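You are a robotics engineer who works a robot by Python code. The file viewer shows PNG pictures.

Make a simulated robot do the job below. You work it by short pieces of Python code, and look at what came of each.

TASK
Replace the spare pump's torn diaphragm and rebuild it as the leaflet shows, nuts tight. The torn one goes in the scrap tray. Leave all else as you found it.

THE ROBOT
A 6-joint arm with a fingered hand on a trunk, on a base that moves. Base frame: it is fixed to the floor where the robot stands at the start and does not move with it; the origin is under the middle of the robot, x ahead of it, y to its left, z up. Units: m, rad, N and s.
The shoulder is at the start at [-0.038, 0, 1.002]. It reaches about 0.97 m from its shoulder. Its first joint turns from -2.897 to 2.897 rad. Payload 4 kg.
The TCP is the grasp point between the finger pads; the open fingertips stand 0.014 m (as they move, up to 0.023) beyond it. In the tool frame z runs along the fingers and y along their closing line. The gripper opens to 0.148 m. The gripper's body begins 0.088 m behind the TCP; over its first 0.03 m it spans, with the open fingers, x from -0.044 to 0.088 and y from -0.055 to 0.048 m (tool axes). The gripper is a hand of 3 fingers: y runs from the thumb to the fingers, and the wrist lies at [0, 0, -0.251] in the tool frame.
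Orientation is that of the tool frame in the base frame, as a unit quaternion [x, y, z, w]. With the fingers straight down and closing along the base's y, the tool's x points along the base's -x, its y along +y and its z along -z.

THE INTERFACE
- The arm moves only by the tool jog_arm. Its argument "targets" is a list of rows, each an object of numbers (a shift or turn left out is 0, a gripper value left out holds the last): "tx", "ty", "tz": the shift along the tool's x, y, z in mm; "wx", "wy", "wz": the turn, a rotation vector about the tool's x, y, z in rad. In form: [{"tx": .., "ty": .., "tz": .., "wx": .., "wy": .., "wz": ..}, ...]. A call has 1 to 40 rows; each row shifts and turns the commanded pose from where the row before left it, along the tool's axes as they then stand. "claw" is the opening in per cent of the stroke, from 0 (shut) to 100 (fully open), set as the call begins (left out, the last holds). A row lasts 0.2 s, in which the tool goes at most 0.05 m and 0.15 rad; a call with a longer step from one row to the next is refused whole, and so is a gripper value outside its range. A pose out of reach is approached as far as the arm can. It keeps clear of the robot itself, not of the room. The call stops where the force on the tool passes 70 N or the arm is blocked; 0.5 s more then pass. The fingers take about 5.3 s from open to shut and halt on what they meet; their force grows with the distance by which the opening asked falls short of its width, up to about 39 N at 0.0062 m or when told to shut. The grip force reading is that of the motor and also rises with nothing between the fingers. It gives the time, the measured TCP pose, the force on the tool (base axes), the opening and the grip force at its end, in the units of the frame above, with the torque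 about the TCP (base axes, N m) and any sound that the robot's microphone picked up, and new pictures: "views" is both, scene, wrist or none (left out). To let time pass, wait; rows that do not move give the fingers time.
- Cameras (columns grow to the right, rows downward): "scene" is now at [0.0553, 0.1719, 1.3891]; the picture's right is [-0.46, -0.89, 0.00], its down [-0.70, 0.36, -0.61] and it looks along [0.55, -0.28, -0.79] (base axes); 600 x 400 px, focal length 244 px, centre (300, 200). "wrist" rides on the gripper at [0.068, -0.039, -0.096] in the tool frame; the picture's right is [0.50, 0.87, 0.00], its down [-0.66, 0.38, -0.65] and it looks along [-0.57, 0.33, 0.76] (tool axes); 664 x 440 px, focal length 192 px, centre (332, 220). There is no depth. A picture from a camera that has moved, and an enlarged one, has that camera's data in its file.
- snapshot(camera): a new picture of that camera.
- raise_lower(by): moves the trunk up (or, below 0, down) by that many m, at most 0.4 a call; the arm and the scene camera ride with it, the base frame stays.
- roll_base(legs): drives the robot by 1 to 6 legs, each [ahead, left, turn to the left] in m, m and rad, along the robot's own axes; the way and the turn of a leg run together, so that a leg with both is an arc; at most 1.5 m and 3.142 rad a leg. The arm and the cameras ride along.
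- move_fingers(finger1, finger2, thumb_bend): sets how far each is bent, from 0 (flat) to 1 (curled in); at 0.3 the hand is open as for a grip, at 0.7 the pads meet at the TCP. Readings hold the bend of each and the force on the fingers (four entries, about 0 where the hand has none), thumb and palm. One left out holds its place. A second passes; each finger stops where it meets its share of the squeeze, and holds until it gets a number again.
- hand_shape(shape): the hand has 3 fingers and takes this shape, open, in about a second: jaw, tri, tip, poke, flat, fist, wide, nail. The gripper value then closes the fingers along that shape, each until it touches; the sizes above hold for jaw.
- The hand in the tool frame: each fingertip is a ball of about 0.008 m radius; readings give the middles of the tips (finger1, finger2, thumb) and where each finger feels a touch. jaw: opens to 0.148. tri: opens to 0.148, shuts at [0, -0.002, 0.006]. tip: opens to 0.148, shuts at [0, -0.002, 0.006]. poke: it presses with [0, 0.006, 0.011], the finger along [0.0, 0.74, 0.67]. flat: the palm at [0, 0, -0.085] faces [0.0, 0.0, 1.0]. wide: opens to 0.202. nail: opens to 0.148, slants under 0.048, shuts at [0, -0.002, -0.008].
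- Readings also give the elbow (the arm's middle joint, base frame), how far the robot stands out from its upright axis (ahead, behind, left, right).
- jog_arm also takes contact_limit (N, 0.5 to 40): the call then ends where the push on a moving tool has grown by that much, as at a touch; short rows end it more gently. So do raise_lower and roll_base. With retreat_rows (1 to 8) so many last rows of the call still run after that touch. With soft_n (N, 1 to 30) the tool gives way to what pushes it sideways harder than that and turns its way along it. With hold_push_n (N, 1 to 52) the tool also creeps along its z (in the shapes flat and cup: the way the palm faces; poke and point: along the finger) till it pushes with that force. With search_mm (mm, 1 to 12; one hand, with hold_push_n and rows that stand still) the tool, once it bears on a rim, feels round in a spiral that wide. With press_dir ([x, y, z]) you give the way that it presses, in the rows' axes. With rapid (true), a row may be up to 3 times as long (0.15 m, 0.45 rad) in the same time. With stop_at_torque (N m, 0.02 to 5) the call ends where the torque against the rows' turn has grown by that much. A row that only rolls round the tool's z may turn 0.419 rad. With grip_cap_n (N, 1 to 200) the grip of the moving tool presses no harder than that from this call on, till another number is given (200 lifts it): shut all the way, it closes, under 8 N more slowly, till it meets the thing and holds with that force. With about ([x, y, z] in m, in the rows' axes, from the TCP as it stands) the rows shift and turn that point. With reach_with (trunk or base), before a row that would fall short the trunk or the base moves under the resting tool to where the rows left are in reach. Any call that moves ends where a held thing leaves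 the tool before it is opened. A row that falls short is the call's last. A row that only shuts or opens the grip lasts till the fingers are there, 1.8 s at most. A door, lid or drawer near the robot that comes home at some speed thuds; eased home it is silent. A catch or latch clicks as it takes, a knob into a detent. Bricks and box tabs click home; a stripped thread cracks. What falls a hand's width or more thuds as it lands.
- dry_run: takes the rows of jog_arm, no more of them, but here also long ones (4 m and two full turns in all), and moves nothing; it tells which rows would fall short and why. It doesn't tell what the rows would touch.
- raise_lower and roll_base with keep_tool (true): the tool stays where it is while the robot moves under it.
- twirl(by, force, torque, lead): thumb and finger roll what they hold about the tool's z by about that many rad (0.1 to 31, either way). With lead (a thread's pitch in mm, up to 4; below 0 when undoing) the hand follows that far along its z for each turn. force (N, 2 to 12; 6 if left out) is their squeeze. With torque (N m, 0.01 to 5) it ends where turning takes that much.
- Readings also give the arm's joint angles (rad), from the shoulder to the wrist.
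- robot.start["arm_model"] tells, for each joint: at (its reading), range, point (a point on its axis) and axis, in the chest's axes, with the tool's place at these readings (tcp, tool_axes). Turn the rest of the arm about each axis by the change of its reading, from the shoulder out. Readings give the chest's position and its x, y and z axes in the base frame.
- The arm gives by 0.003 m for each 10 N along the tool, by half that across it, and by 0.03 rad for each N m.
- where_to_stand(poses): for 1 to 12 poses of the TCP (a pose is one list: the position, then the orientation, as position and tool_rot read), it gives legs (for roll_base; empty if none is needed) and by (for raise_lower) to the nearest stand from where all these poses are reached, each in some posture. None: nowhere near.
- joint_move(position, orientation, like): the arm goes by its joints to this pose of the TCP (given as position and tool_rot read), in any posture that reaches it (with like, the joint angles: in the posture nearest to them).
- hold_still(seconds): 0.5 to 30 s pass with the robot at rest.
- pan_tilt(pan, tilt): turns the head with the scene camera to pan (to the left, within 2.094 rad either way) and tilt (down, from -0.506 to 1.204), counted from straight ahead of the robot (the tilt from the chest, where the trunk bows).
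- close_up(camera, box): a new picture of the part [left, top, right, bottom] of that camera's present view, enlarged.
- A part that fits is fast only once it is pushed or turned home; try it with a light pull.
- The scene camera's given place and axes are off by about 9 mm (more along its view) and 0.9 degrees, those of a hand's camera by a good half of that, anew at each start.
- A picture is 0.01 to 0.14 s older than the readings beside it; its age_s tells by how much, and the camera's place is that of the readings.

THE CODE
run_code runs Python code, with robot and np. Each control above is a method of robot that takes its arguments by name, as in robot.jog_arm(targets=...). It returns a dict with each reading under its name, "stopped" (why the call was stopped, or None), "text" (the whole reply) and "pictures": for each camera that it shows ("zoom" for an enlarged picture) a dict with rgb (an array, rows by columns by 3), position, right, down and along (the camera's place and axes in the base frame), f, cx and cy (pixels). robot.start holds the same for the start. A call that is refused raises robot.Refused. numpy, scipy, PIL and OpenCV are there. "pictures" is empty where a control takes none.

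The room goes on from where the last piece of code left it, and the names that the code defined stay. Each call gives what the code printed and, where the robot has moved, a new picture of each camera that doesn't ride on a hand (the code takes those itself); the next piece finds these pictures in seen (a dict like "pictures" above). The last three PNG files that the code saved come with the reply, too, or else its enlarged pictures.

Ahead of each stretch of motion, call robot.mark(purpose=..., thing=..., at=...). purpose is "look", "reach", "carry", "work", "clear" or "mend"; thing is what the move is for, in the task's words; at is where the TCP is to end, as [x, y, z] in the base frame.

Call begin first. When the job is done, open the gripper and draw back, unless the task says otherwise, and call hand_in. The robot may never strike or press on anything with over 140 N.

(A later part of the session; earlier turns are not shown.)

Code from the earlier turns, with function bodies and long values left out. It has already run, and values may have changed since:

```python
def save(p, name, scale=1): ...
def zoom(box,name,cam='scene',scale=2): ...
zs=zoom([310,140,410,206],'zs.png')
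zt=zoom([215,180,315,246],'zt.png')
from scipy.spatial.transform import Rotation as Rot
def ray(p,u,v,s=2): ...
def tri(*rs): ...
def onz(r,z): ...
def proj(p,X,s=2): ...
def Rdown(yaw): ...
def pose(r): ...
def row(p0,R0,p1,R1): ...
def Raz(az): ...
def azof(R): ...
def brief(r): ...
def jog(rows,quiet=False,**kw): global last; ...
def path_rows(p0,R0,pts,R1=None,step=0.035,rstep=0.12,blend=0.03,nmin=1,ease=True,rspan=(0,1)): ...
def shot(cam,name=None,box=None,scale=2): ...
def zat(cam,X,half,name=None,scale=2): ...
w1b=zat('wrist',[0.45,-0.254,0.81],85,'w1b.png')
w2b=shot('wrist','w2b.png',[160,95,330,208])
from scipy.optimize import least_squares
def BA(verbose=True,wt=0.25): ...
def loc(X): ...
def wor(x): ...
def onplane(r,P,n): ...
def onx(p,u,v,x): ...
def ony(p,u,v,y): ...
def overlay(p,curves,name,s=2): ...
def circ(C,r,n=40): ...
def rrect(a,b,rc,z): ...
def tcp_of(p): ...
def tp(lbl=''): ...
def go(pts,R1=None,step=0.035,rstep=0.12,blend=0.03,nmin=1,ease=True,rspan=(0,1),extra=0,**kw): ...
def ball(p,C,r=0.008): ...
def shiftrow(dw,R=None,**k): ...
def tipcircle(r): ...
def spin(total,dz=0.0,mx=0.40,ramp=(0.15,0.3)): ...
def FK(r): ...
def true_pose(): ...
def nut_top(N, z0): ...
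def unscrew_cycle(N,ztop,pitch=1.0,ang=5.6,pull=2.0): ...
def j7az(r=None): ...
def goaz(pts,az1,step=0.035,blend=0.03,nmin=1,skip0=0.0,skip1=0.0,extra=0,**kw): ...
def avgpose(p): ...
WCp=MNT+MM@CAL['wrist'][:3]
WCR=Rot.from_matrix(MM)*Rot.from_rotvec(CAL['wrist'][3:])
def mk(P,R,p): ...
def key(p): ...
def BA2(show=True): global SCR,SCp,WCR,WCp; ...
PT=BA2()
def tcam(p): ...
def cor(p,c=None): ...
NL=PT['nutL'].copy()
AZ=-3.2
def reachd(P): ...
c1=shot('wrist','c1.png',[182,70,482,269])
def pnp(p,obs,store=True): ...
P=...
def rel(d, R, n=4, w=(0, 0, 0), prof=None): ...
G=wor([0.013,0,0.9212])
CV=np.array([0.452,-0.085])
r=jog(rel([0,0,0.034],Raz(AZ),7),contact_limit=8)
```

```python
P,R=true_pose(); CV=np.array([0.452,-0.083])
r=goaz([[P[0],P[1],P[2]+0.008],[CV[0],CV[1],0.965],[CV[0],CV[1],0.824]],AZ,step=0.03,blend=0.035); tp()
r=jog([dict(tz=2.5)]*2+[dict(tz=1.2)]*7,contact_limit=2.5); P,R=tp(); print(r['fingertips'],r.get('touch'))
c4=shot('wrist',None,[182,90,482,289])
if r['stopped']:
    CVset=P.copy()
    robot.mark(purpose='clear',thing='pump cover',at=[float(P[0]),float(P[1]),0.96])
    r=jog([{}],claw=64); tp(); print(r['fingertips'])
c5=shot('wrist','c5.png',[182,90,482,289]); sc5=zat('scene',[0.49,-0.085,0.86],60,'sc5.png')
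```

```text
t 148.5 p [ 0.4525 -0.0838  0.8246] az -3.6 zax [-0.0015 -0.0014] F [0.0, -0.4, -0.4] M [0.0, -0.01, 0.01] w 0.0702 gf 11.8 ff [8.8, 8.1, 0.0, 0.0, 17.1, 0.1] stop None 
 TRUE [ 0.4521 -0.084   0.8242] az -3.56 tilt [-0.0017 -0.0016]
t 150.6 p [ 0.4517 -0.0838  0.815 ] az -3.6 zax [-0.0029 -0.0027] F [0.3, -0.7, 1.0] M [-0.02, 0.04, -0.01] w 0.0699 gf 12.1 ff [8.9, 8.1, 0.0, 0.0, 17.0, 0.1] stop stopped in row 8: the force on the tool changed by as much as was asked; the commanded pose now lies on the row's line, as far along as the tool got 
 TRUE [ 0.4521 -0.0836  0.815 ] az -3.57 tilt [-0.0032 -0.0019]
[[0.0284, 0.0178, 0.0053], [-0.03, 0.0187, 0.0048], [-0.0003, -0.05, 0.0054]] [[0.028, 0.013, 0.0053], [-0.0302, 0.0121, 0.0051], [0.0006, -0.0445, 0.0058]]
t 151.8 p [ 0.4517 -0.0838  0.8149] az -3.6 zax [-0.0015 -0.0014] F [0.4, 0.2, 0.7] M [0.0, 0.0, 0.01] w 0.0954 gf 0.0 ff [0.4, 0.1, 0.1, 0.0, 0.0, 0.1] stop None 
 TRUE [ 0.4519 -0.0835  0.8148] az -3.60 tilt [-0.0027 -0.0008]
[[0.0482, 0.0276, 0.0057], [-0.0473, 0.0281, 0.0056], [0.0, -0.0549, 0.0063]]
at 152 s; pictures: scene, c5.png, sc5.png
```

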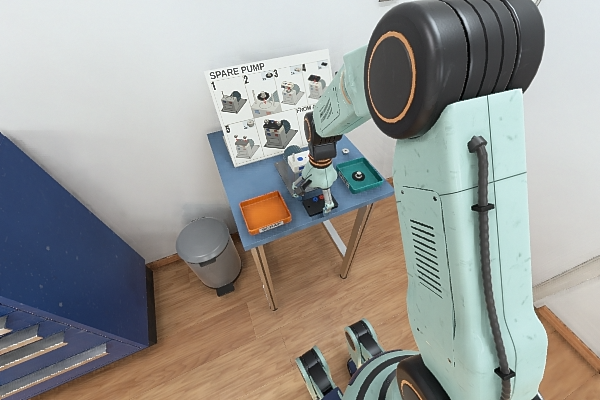

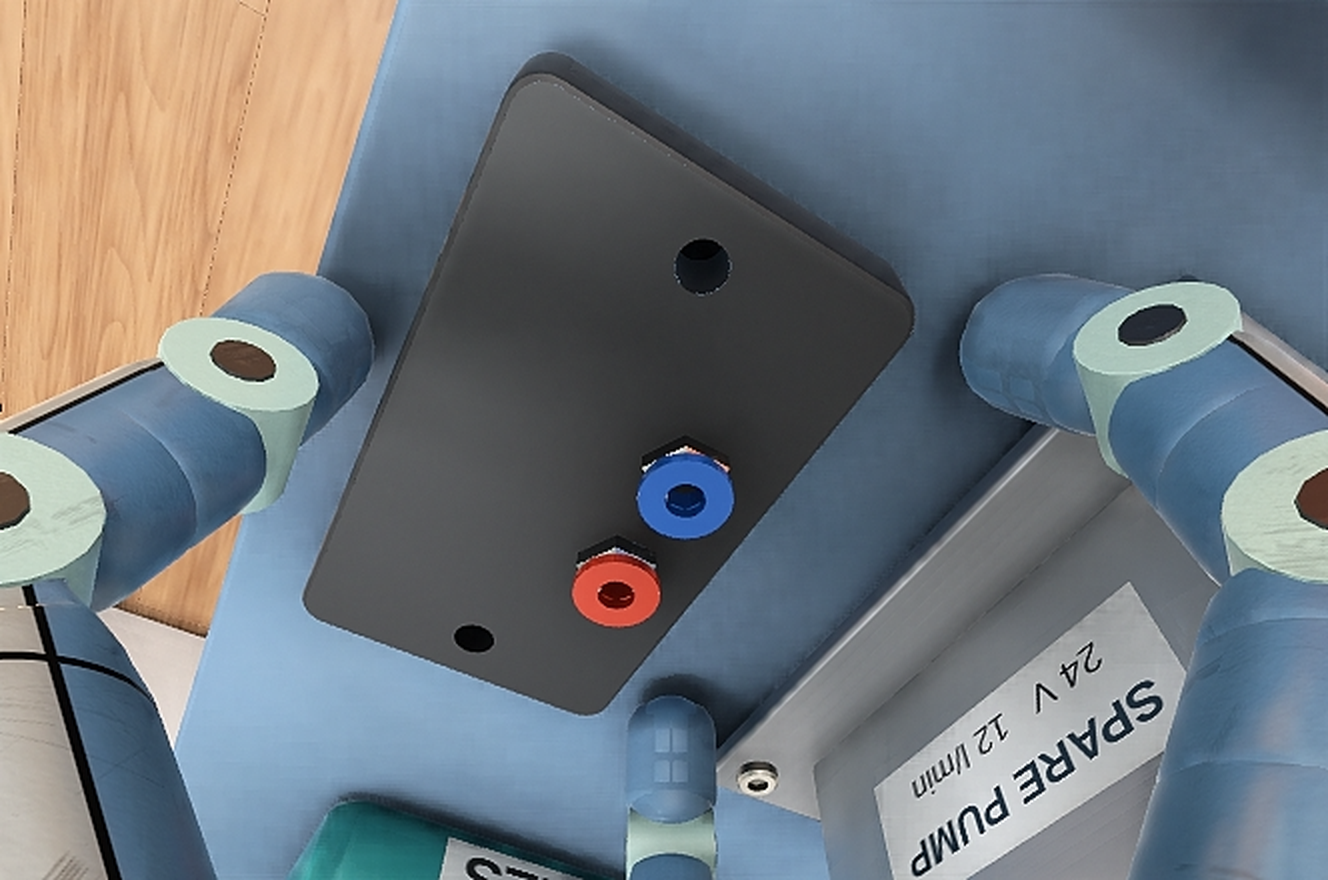

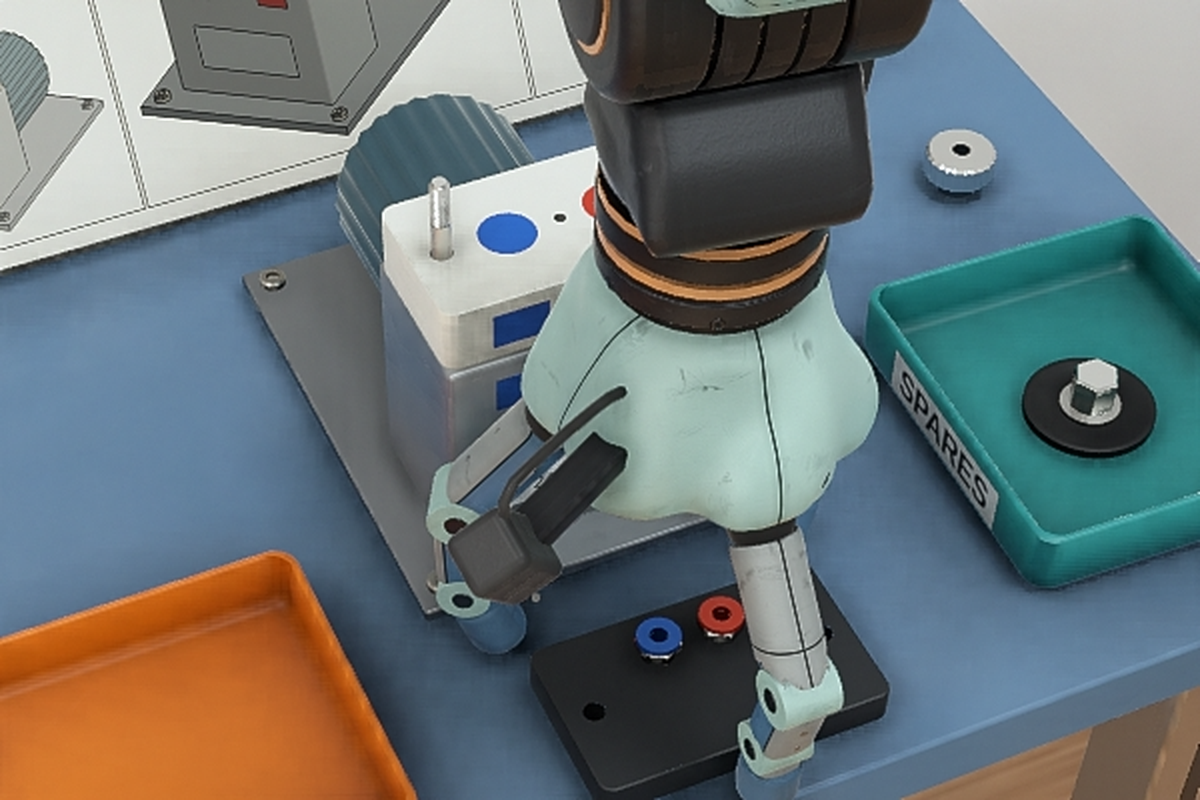

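```python
GV=wor([0.0115,0,0.9045])
robot.mark(purpose='reach',thing='valve plate',at=[float(x) for x in GV])
P,R=true_pose()
r=goaz([[P[0],P[1],0.972],[GV[0],GV[1],0.972],GV],AZ,step=0.03,blend=0.035); P,R=tp(); print(loc(P))
v1=shot('wrist','v1.png',[182,90,482,289]); sv1=zat('scene',GV,50,'sv1.png')
```

```text
t 155.0 p [ 0.5527 -0.0876  0.9044] az -3.1 zax [-0.0001 -0.0028] F [0.3, 0.0, 0.5] M [0.01, -0.02, 0.0] w 0.0954 gf 0.1 ff [0.1, 0.0, 0.0, 0.1, 0.0, 0.0] stop None 
 TRUE [ 0.5532 -0.0878  0.9042] az -3.10 tilt [-0.0004 -0.0026]
[0.0118 0.0007 0.9042]
at 155 s; pictures: scene, v1.png, sv1.png
```

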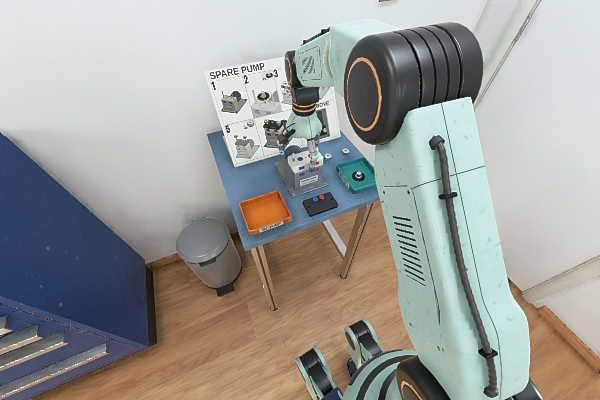

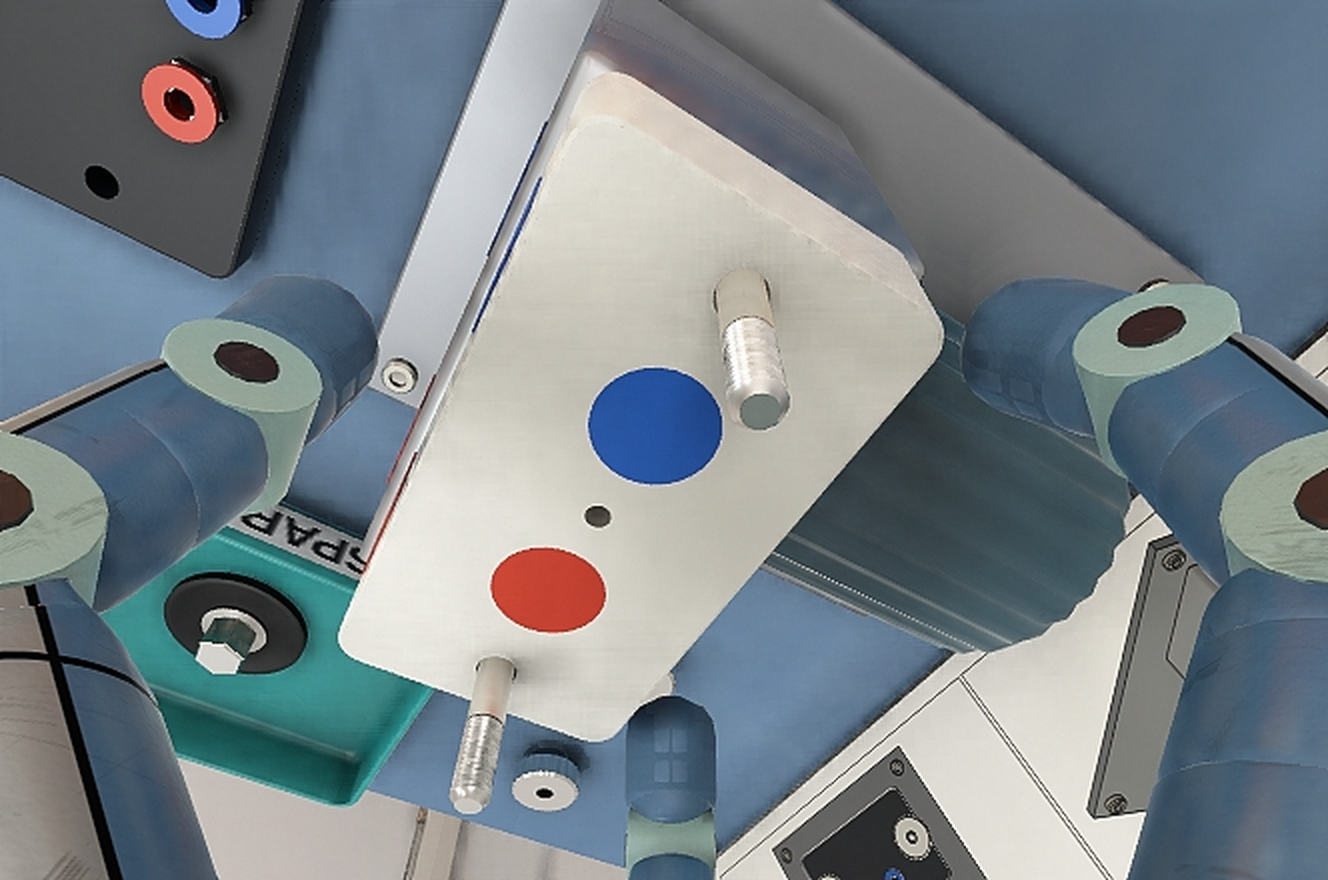

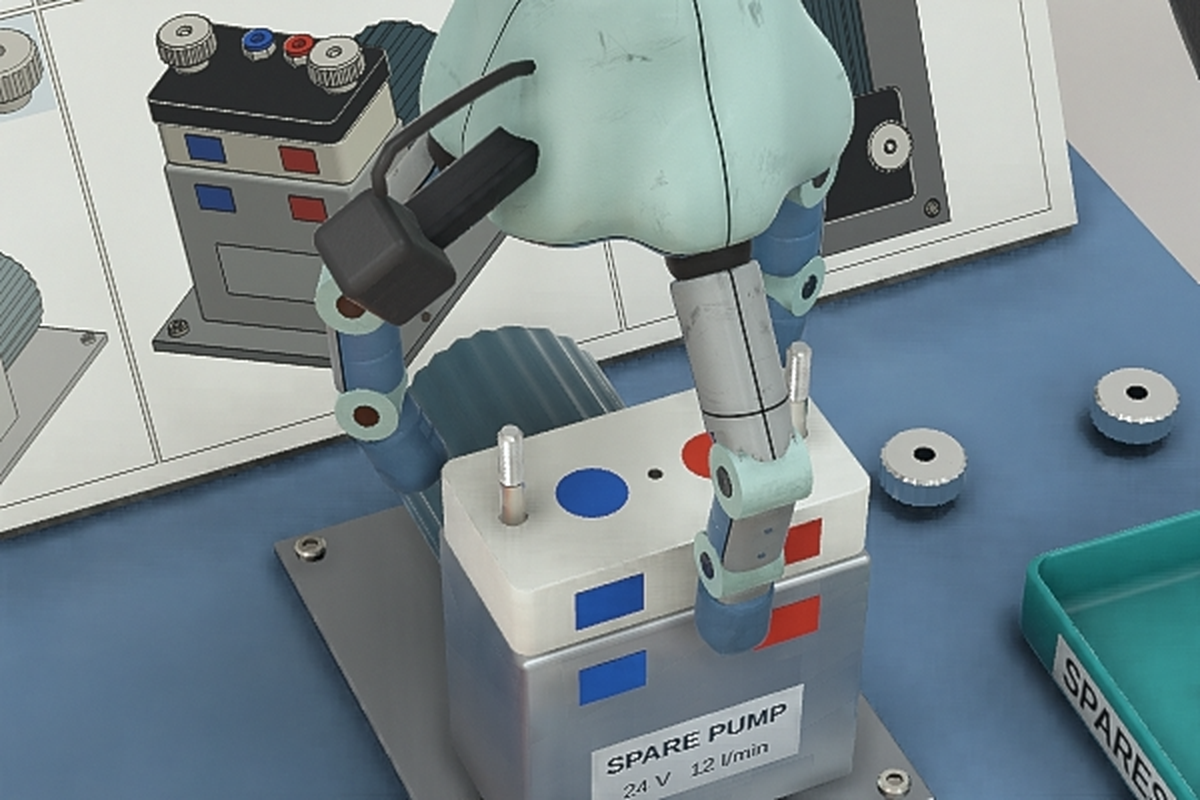

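```python
pnp(v1,[('studL',760,411),('studR',468,806),('screwFR',398,377)])
print('valve centre hole',tri(ray(cor(v1),597.5,516),ray(cor(sv1),655,474)))
r=jog([{},{},{}],claw=0,grip_cap_n=12); tp(); print(r['fingertips'],r.get('touch'))
v2=shot('wrist','v2.png',[182,90,482,289])
VP=np.array([0.625,0.06])
if min(r['finger forces'][0],r['finger forces'][1],r['finger forces'][4])>3:
    robot.mark(purpose='carry',thing='valve plate',at=[VP[0],VP[1],0.819])
    rows=rel([0,0,0.056],Raz(AZ),9); rows[0]['ty']+=0.8
    r=jog(rows,contact_limit=8); tp(); print(r['fingertips'],r.get('touch'))
v3=shot('wrist','v3.png',[182,90,482,289]); sv3=zat('scene',GV,50,'sv3.png')
```

```text
pnp [ 0.5538 -0.0882  0.9039] loc [0.0125 0.0004 0.9039] az -3.07 tilt [ 0.0001 -0.0024] d [ 0.6 -0.3 -0.3  0.1 -0.5  0.5] res [-0.7  0.3  0.7 -0.5  1.5  0.7]
valve centre hole (array([ 0.5413, -0.0876,  0.9069]), [0.1, 0.1])
t 157.2 p [ 0.5527 -0.0877  0.9046] az -3.1 zax [-0.0001 -0.0028] F [0.1, 0.0, 0.6] M [-0.05, -0.01, 0.01] w 0.0616 gf 11.8 ff [6.7, 6.5, 0.0, 0.0, 13.3, 0.0] stop None 
 TRUE [ 0.5532 -0.0879  0.9045] az -3.10 tilt [ 0.0004 -0.0028]
[[0.0236, 0.0189, 0.0045], [-0.025, 0.0196, 0.0037], [0.0003, -0.0426, 0.0062]] [[0.0248, 0.0131, 0.003], [-0.025, 0.0132, 0.004], [0.0002, -0.0392, 0.0059]]
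t 160.2 p [ 0.5519 -0.0867  0.96  ] az -3.1 zax [ 0.0013 -0.0043] F [0.3, -0.1, -0.7] M [-0.03, 0.01, -0.02] w 0.062 gf 12.3 ff [7.4, 7.7, 0.0, 0.0, 15.5, 0.1] stop None 
 TRUE [ 0.5527 -0.087   0.96  ] az -3.05 tilt [ 0.0009 -0.0033]
[[0.0237, 0.0168, 0.0037], [-0.0241, 0.0175, 0.0031], [-0.0004, -0.0452, 0.0064]] [[0.0242, 0.0117, 0.0042], [-0.0239, 0.0127, 0.0037], [0.0007, -0.0398, 0.0063]]
at 160 s; pictures: scene, v2.png, v3.png, sv3.png
```

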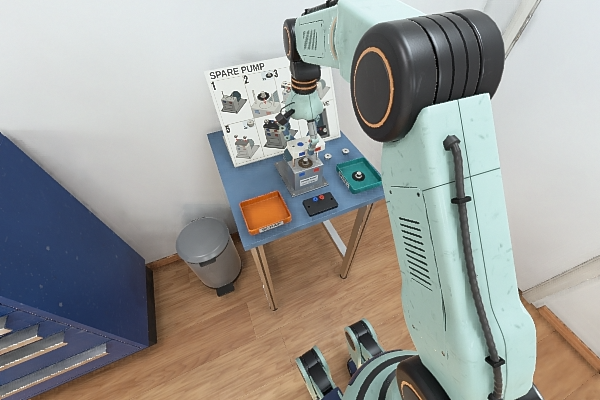

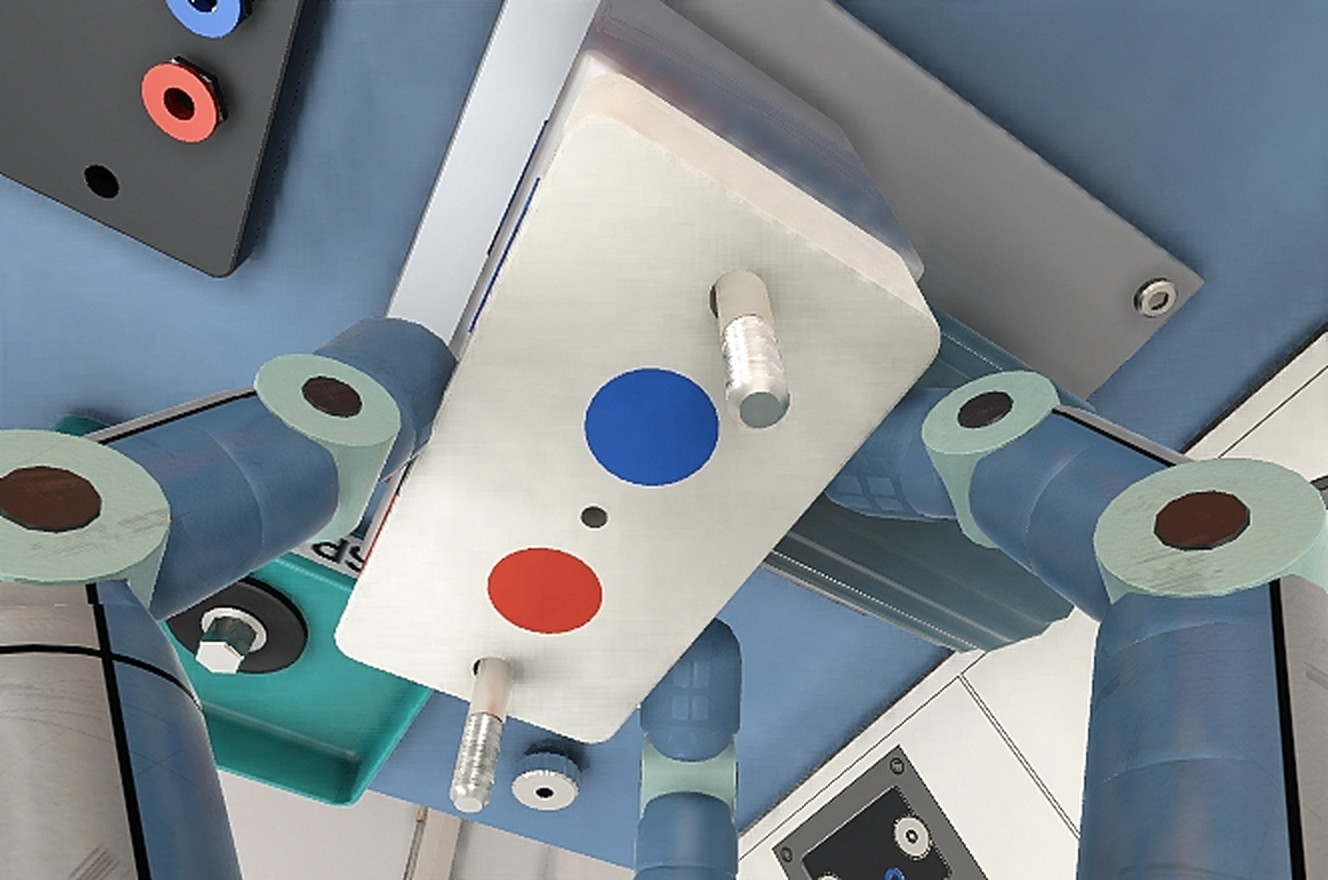

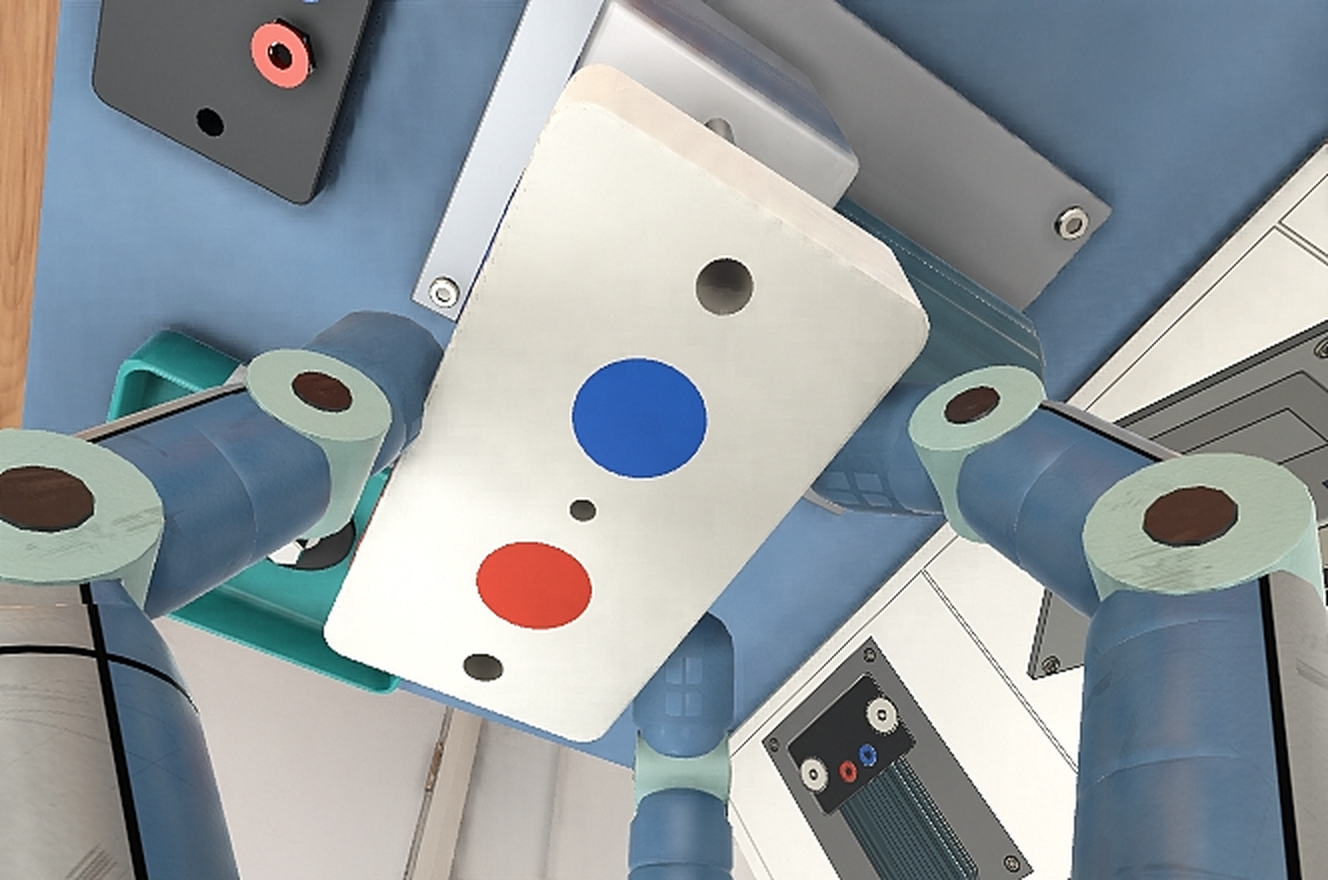

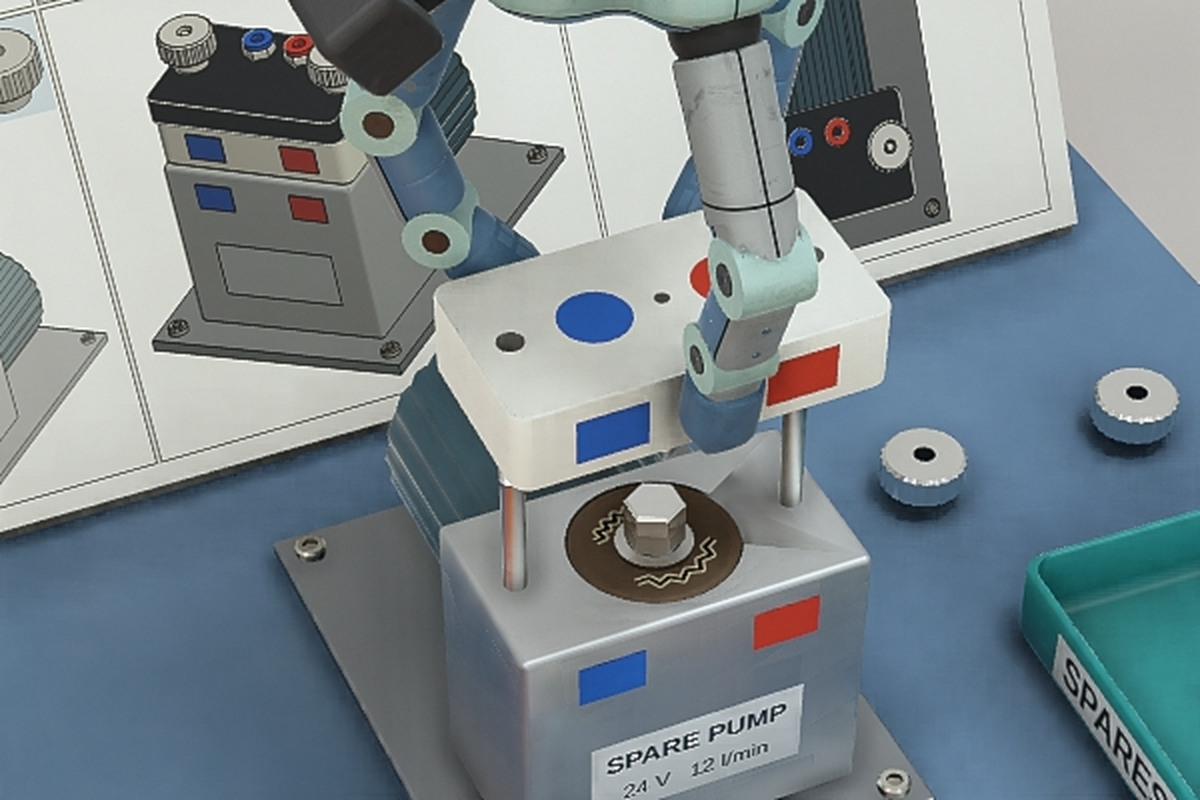

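```python
P,R=true_pose()
r=goaz([[P[0],P[1],P[2]+0.006],[VP[0],VP[1],0.966],[VP[0],VP[1],0.827]],AZ,step=0.03,blend=0.05); tp()
if 'out of reach' not in r['text']:
    r=jog([dict(tz=2.5)]*2+[dict(tz=1.2)]*7,contact_limit=2.5); P,R=tp(); print(r['fingertips'],r.get('touch'))
    v4=shot('wrist',None,[182,90,482,289])
    if r['stopped']:
        VPset=P.copy()
        robot.mark(purpose='clear',thing='valve plate',at=[float(P[0]),float(P[1]),0.96])
        r=jog([{}],claw=60); tp(); print(r['fingertips'])
v5=shot('wrist','v5.png',[182,90,482,289]); sv5=zat('scene',[0.54,-0.088,0.89],50,'sv5.png')
```

```text
t 163.2 p [0.6256 0.0598 0.8266] az -3.1 zax [-0.0001 -0.0028] F [-0.2, 0.3, -0.9] M [0.02, -0.02, 0.03] w 0.0605 gf 12.8 ff [6.7, 6.2, 0.1, 0.1, 13.0, 0.1] stop None 
 TRUE [0.6254 0.06   0.8268] az -3.08 tilt [ 0.     -0.0028]
t 165.2 p [0.6253 0.0593 0.8178] az -3.1 zax [-0.0001 -0.0028] F [0.0, 0.0, 0.9] M [0.02, 0.04, -0.01] w 0.0602 gf 12.0 ff [7.4, 7.0, 0.0, 0.1, 14.1, 0.0] stop stopped in row 8: the force on the tool changed by as much as was asked; the commanded pose now lies on the row's line, as far along as the tool got 
 TRUE [0.6256 0.0582 0.8184] az -3.08 tilt [-0.0002 -0.0027]
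[[0.0237, 0.0184, 0.0038], [-0.0234, 0.0187, 0.0041], [-0.0001, -0.0443, 0.0061]] [[0.0234, 0.0136, 0.0043], [-0.0218, 0.0135, 0.0037], [0.0005, -0.0387, 0.005]]
t 166.4 p [0.6254 0.0593 0.8178] az -3.1 zax [ 0.0013 -0.0043] F [0.8, -0.5, -0.6] M [-0.04, 0.02, 0.01] w 0.0891 gf 0.0 ff [0.1, 0.0, 0.1, 0.1, 0.0, 0.1] stop None 
 TRUE [0.6257 0.0582 0.8182] az -3.07 tilt [ 0.0011 -0.0033]
[[0.0446, 0.027, 0.0058], [-0.0447, 0.0271, 0.0056], [-0.0011, -0.0527, 0.006]]
at 166 s; pictures: scene, v5.png, sv5.png
```

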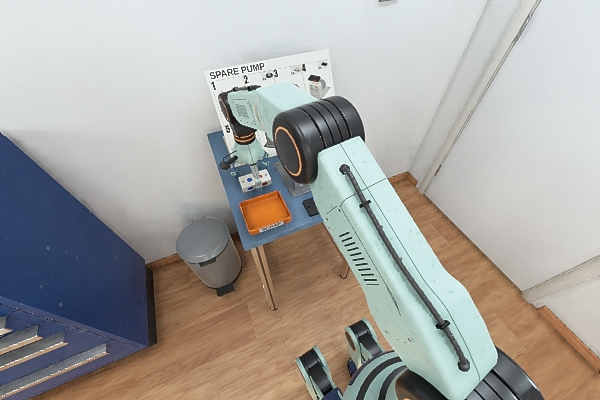

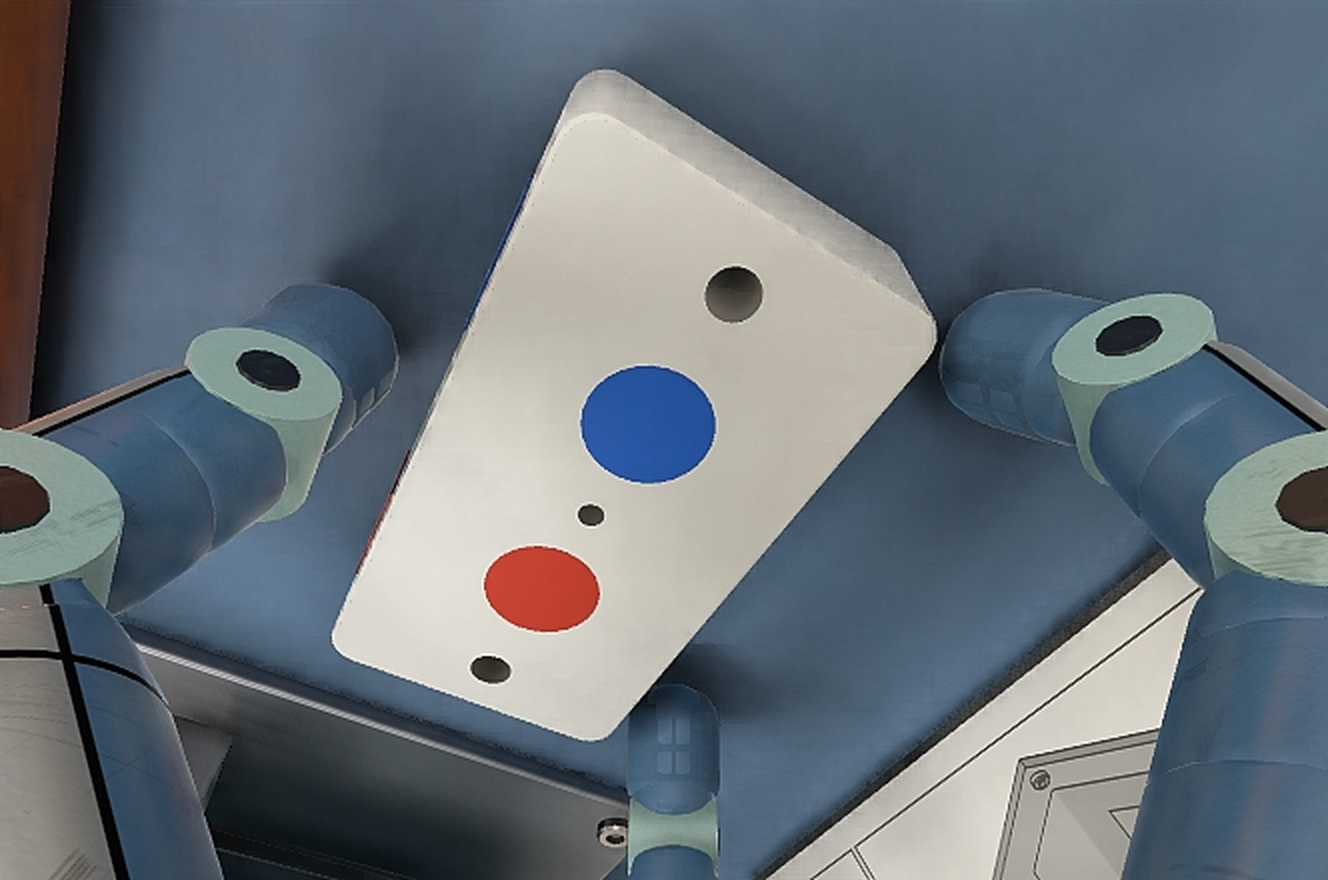

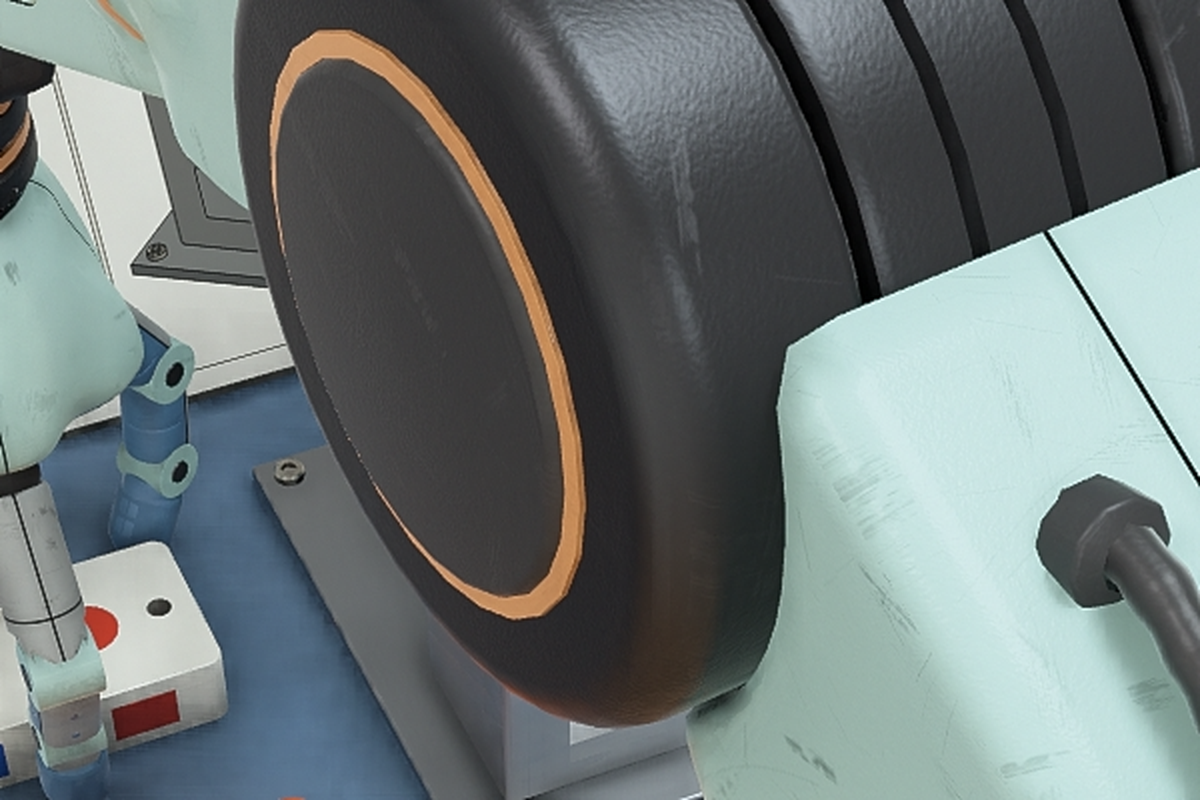

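```python
c=onx(sv3,654,501,0); print('hex top centre',c,' disc centre',onx(sv3,654,542,0),'washer',onx(sv3,654,538,0))
zt_=c[2]
for u,v in [(623,502),(641,484),(671,484),(686,500),(668,519),(637,519)]:
    q=onz(ray(cor(sv3),u,v),zt_)-wor(c); print(round(np.linalg.norm(q)*1000,1),round(np.degrees(np.arctan2(q[1],q[0]))))
print('disc r',np.linalg.norm(onz(ray(cor(sv3),565,542),0.8855)-onz(ray(cor(sv3),744,542),0.8855))/2)
H=PT['hex']; print('spare',H)
for u,v in [(682,608),(700,586),(731,586),(748,607),(736,634),(704,640)]:
    q=onz(ray(cor(w1b),u,v),H[2])-H; print(round(np.linalg.norm(q)*1000,1),round(np.degrees(np.arctan2(q[1],q[0]))))
for u,v in [(721,553),(751,531),(787,549),(796,586),(768,603),(731,588)]:
    q=onz(ray(cor(w2b),u,v),H[2])-H; print(' ',round(np.linalg.norm(q)*1000,1),round(np.degrees(np.arctan2(q[1],q[0]))))
overlay(w1b,[circ([H[0],H[1],z],0.0215) for z in (0.8025,0.8065)]+[circ(H,0.008)],'o1.png')
overlay(sv3,[circ(wor([0,0,0.8855]),0.0215),circ(wor([0,0,zt_]),0.008),[wor(q) for q in rrect(0.028,0.048,0.002,0.8855)]],'o2.png')
print('scrap rim',[onz(ray(cor(zt),*q),0.825) for q in [(288,280),(760,126),(920,445),(412,622)]])
print('spares rim',[onz(ray(cor(zs),*q),0.825) for q in [(303,292),(630,193),(884,475),(527,598)]])
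```

```text
hex top centre [-0.      0.0004  0.8981]  disc centre [-0.      0.0002  0.8844] washer [-0.      0.0002  0.8857]
7.7 65
7.1 0
7.6 -62
8.0 -115
7.4 180
7.9 120
disc r 0.022508382696555262
spare [ 0.483  -0.2553  0.8209]
6.4 -111
6.5 -175
7.8 131
8.0 87
7.1 31
7.1 -32
  6.9 -150
  7.5 142
  7.6 88
  7.4 27
  7.2 -32
  7.4 -90
scrap rim [array([0.5357, 0.1354, 0.825 ]), array([0.5286, 0.0121, 0.825 ]), array([0.4204, 0.019 , 0.825 ]), array([0.429 , 0.1414, 0.825 ])]
spares rim [array([ 0.5481, -0.2057,  0.825 ]), array([ 0.5403, -0.312 ,  0.825 ]), array([ 0.4175, -0.3046,  0.825 ]), array([ 0.4249, -0.1955,  0.825 ])]
at 166 s; pictures: o1.png, o2.png
```

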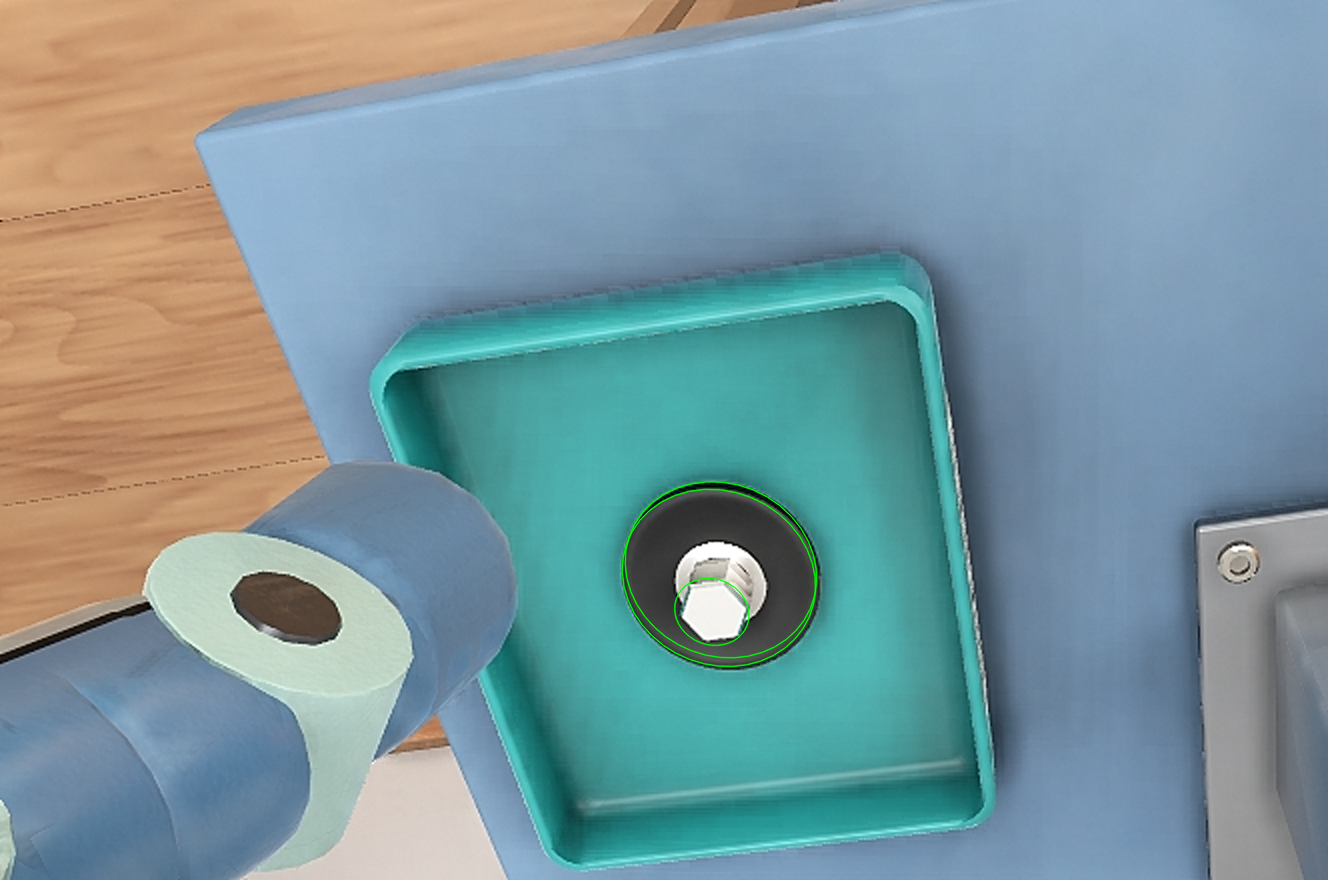

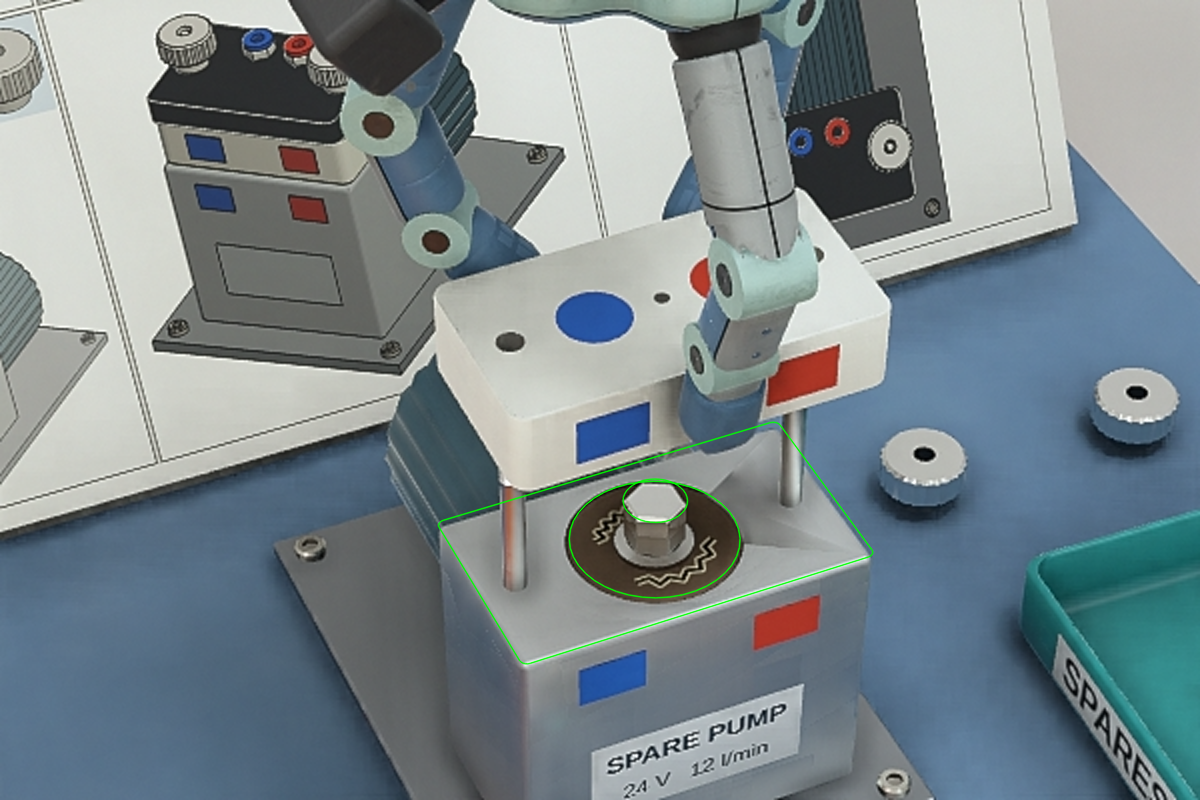

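```python
GD=wor([0,0,0.9005])
r=jog(rel([0,0,0.03],Raz(AZ),2),quiet=True)
robot.mark(purpose='reach',thing='torn diaphragm',at=[float(x) for x in GD])
P,R=true_pose()
r=goaz([[P[0]-0.01,P[1],0.968],[GD[0],GD[1],0.968],[GD[0],GD[1],0.93]],AZ,step=0.03,blend=0.04,claw=18); P,R=tp(); print(loc(P),r['fingertips'],'out of reach' in r['text'])
d1=shot('wrist','d1.png',[212,90,452,249]); sd1=zat('scene',GD,50,'sd1.png')
```

```text
t 170.5 p [ 0.5404 -0.0877  0.9281] az -3.1 zax [ 0.0013 -0.0043] F [-0.3, 0.5, 0.0] M [-0.01, 0.03, -0.01] w 0.0267 gf 0.0 ff [0.0, 0.0, 0.0, 0.0, 0.1, 0.0] stop None 
 TRUE [ 0.54   -0.088   0.9284] az -3.07 tilt [ 0.0018 -0.0032]
[-0.0014 -0.0002  0.9284] [[0.0178, 0.0106, 0.0064], [-0.0179, 0.0111, 0.0063], [0.0002, -0.0223, 0.0057]] False
at 170 s; pictures: scene, d1.png, sd1.png
```

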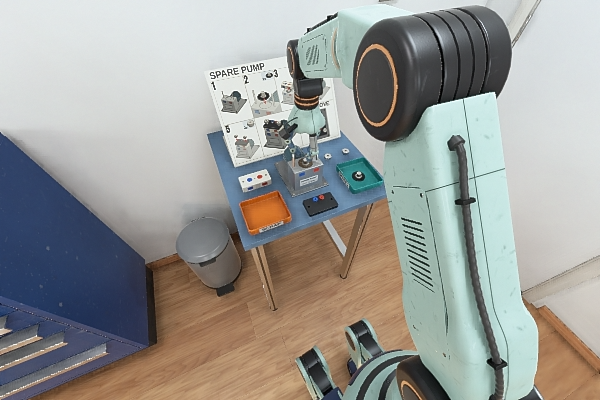

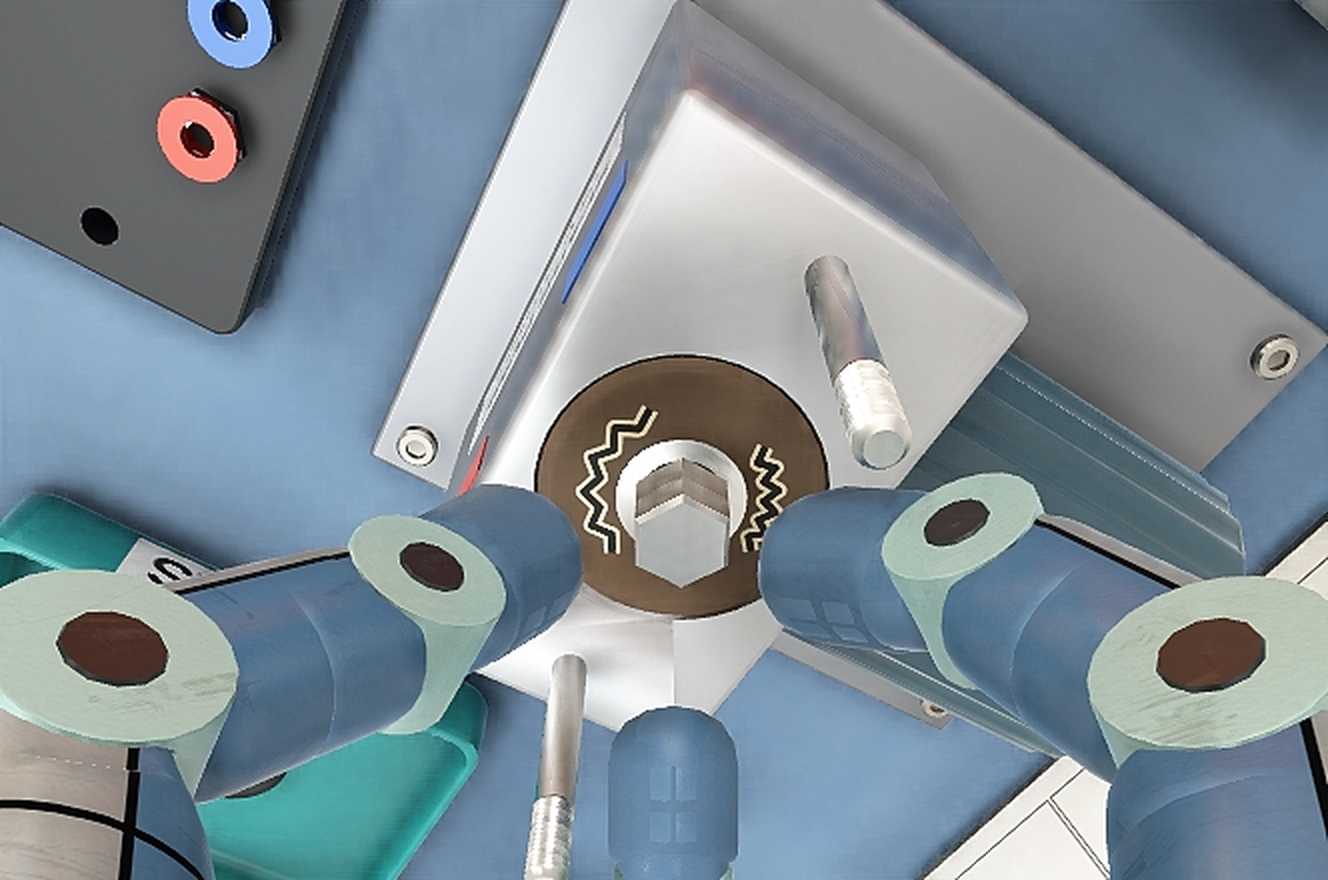

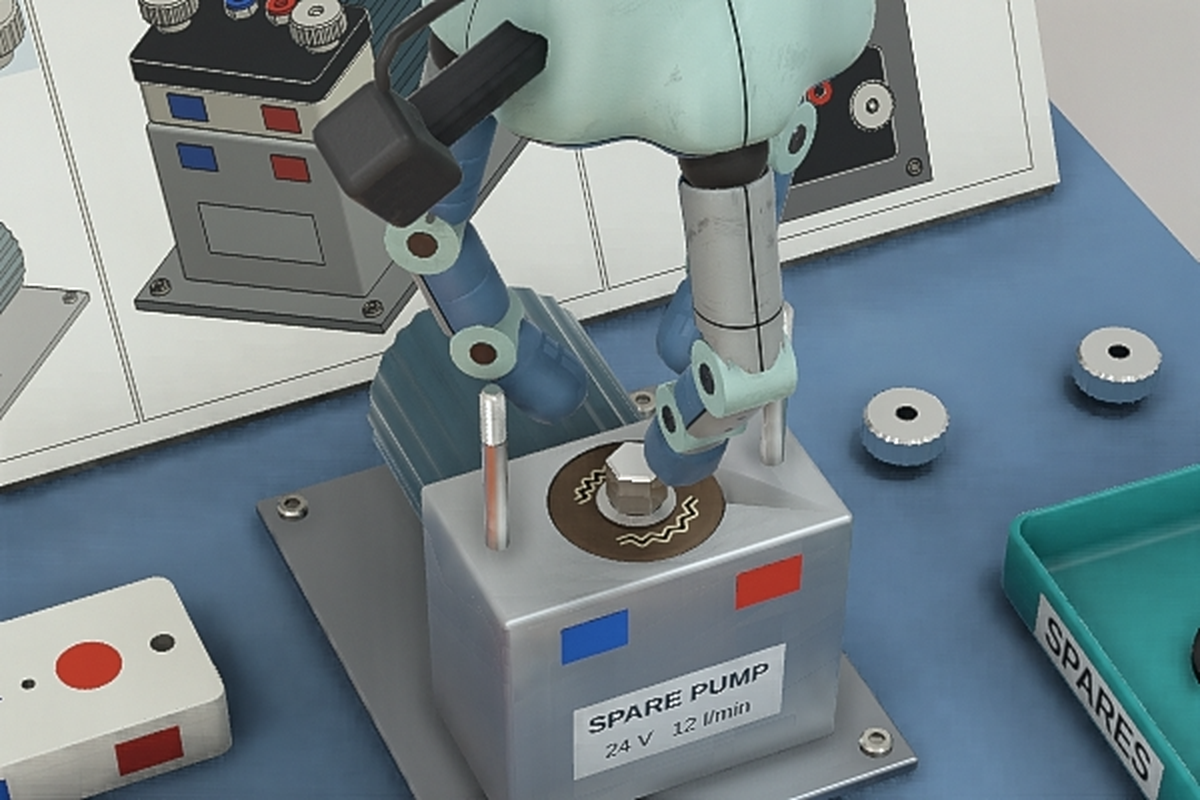

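```python
P,R=pnp(d1,[('studL',884,449),('screwFR',416,447),('screwBL',1277,358)])
print('hex',loc(onz(ray(cor(d1),682,546),0.8985)),'recess',loc(onz(ray(cor(d1),682,354),0.8855)),loc(onz(ray(cor(d1),682,620),0.8855)),loc(onz(ray(cor(d1),533,485),0.8855)),loc(onz(ray(cor(d1),831,485),0.8855)))
r=jog(rel(GD-P,Raz(AZ),5),contact_limit=4); P,R=tp(); print(loc(P))
d2=shot('wrist','d2.png',[262,150,402,243])
```

```text
pnp [ 0.5399 -0.0877  0.9284] loc [-0.0015  0.0001  0.9284] az -3.04 tilt [ 0.0031 -0.0029] d [-0.1  0.3 -0.   0.3 -1.3  0.4] res [-1.  -0.7  0.8  0.2  1.7  0.8]
hex [ 0.     -0.0001  0.8985] recess [-0.0115  0.0197  0.8855] [ 0.0115 -0.0192  0.8855] [-0.0207 -0.009   0.8855] [0.0183 0.0135 0.8855]
t 172.2 p [ 0.5427 -0.086   0.9   ] az -3.1 zax [-0.0001 -0.0028] F [0.3, -0.4, 0.2] M [0.0, 0.01, 0.03] w 0.0267 gf 0.1 ff [0.1, 0.0, 0.0, 0.0, 0.0, 0.0] stop None 
 TRUE [ 0.5424 -0.087   0.9006] az -3.11 tilt [ 0.0007 -0.0037]
[0.0009 0.0009 0.9006]
at 172 s; pictures: scene, d2.png
```

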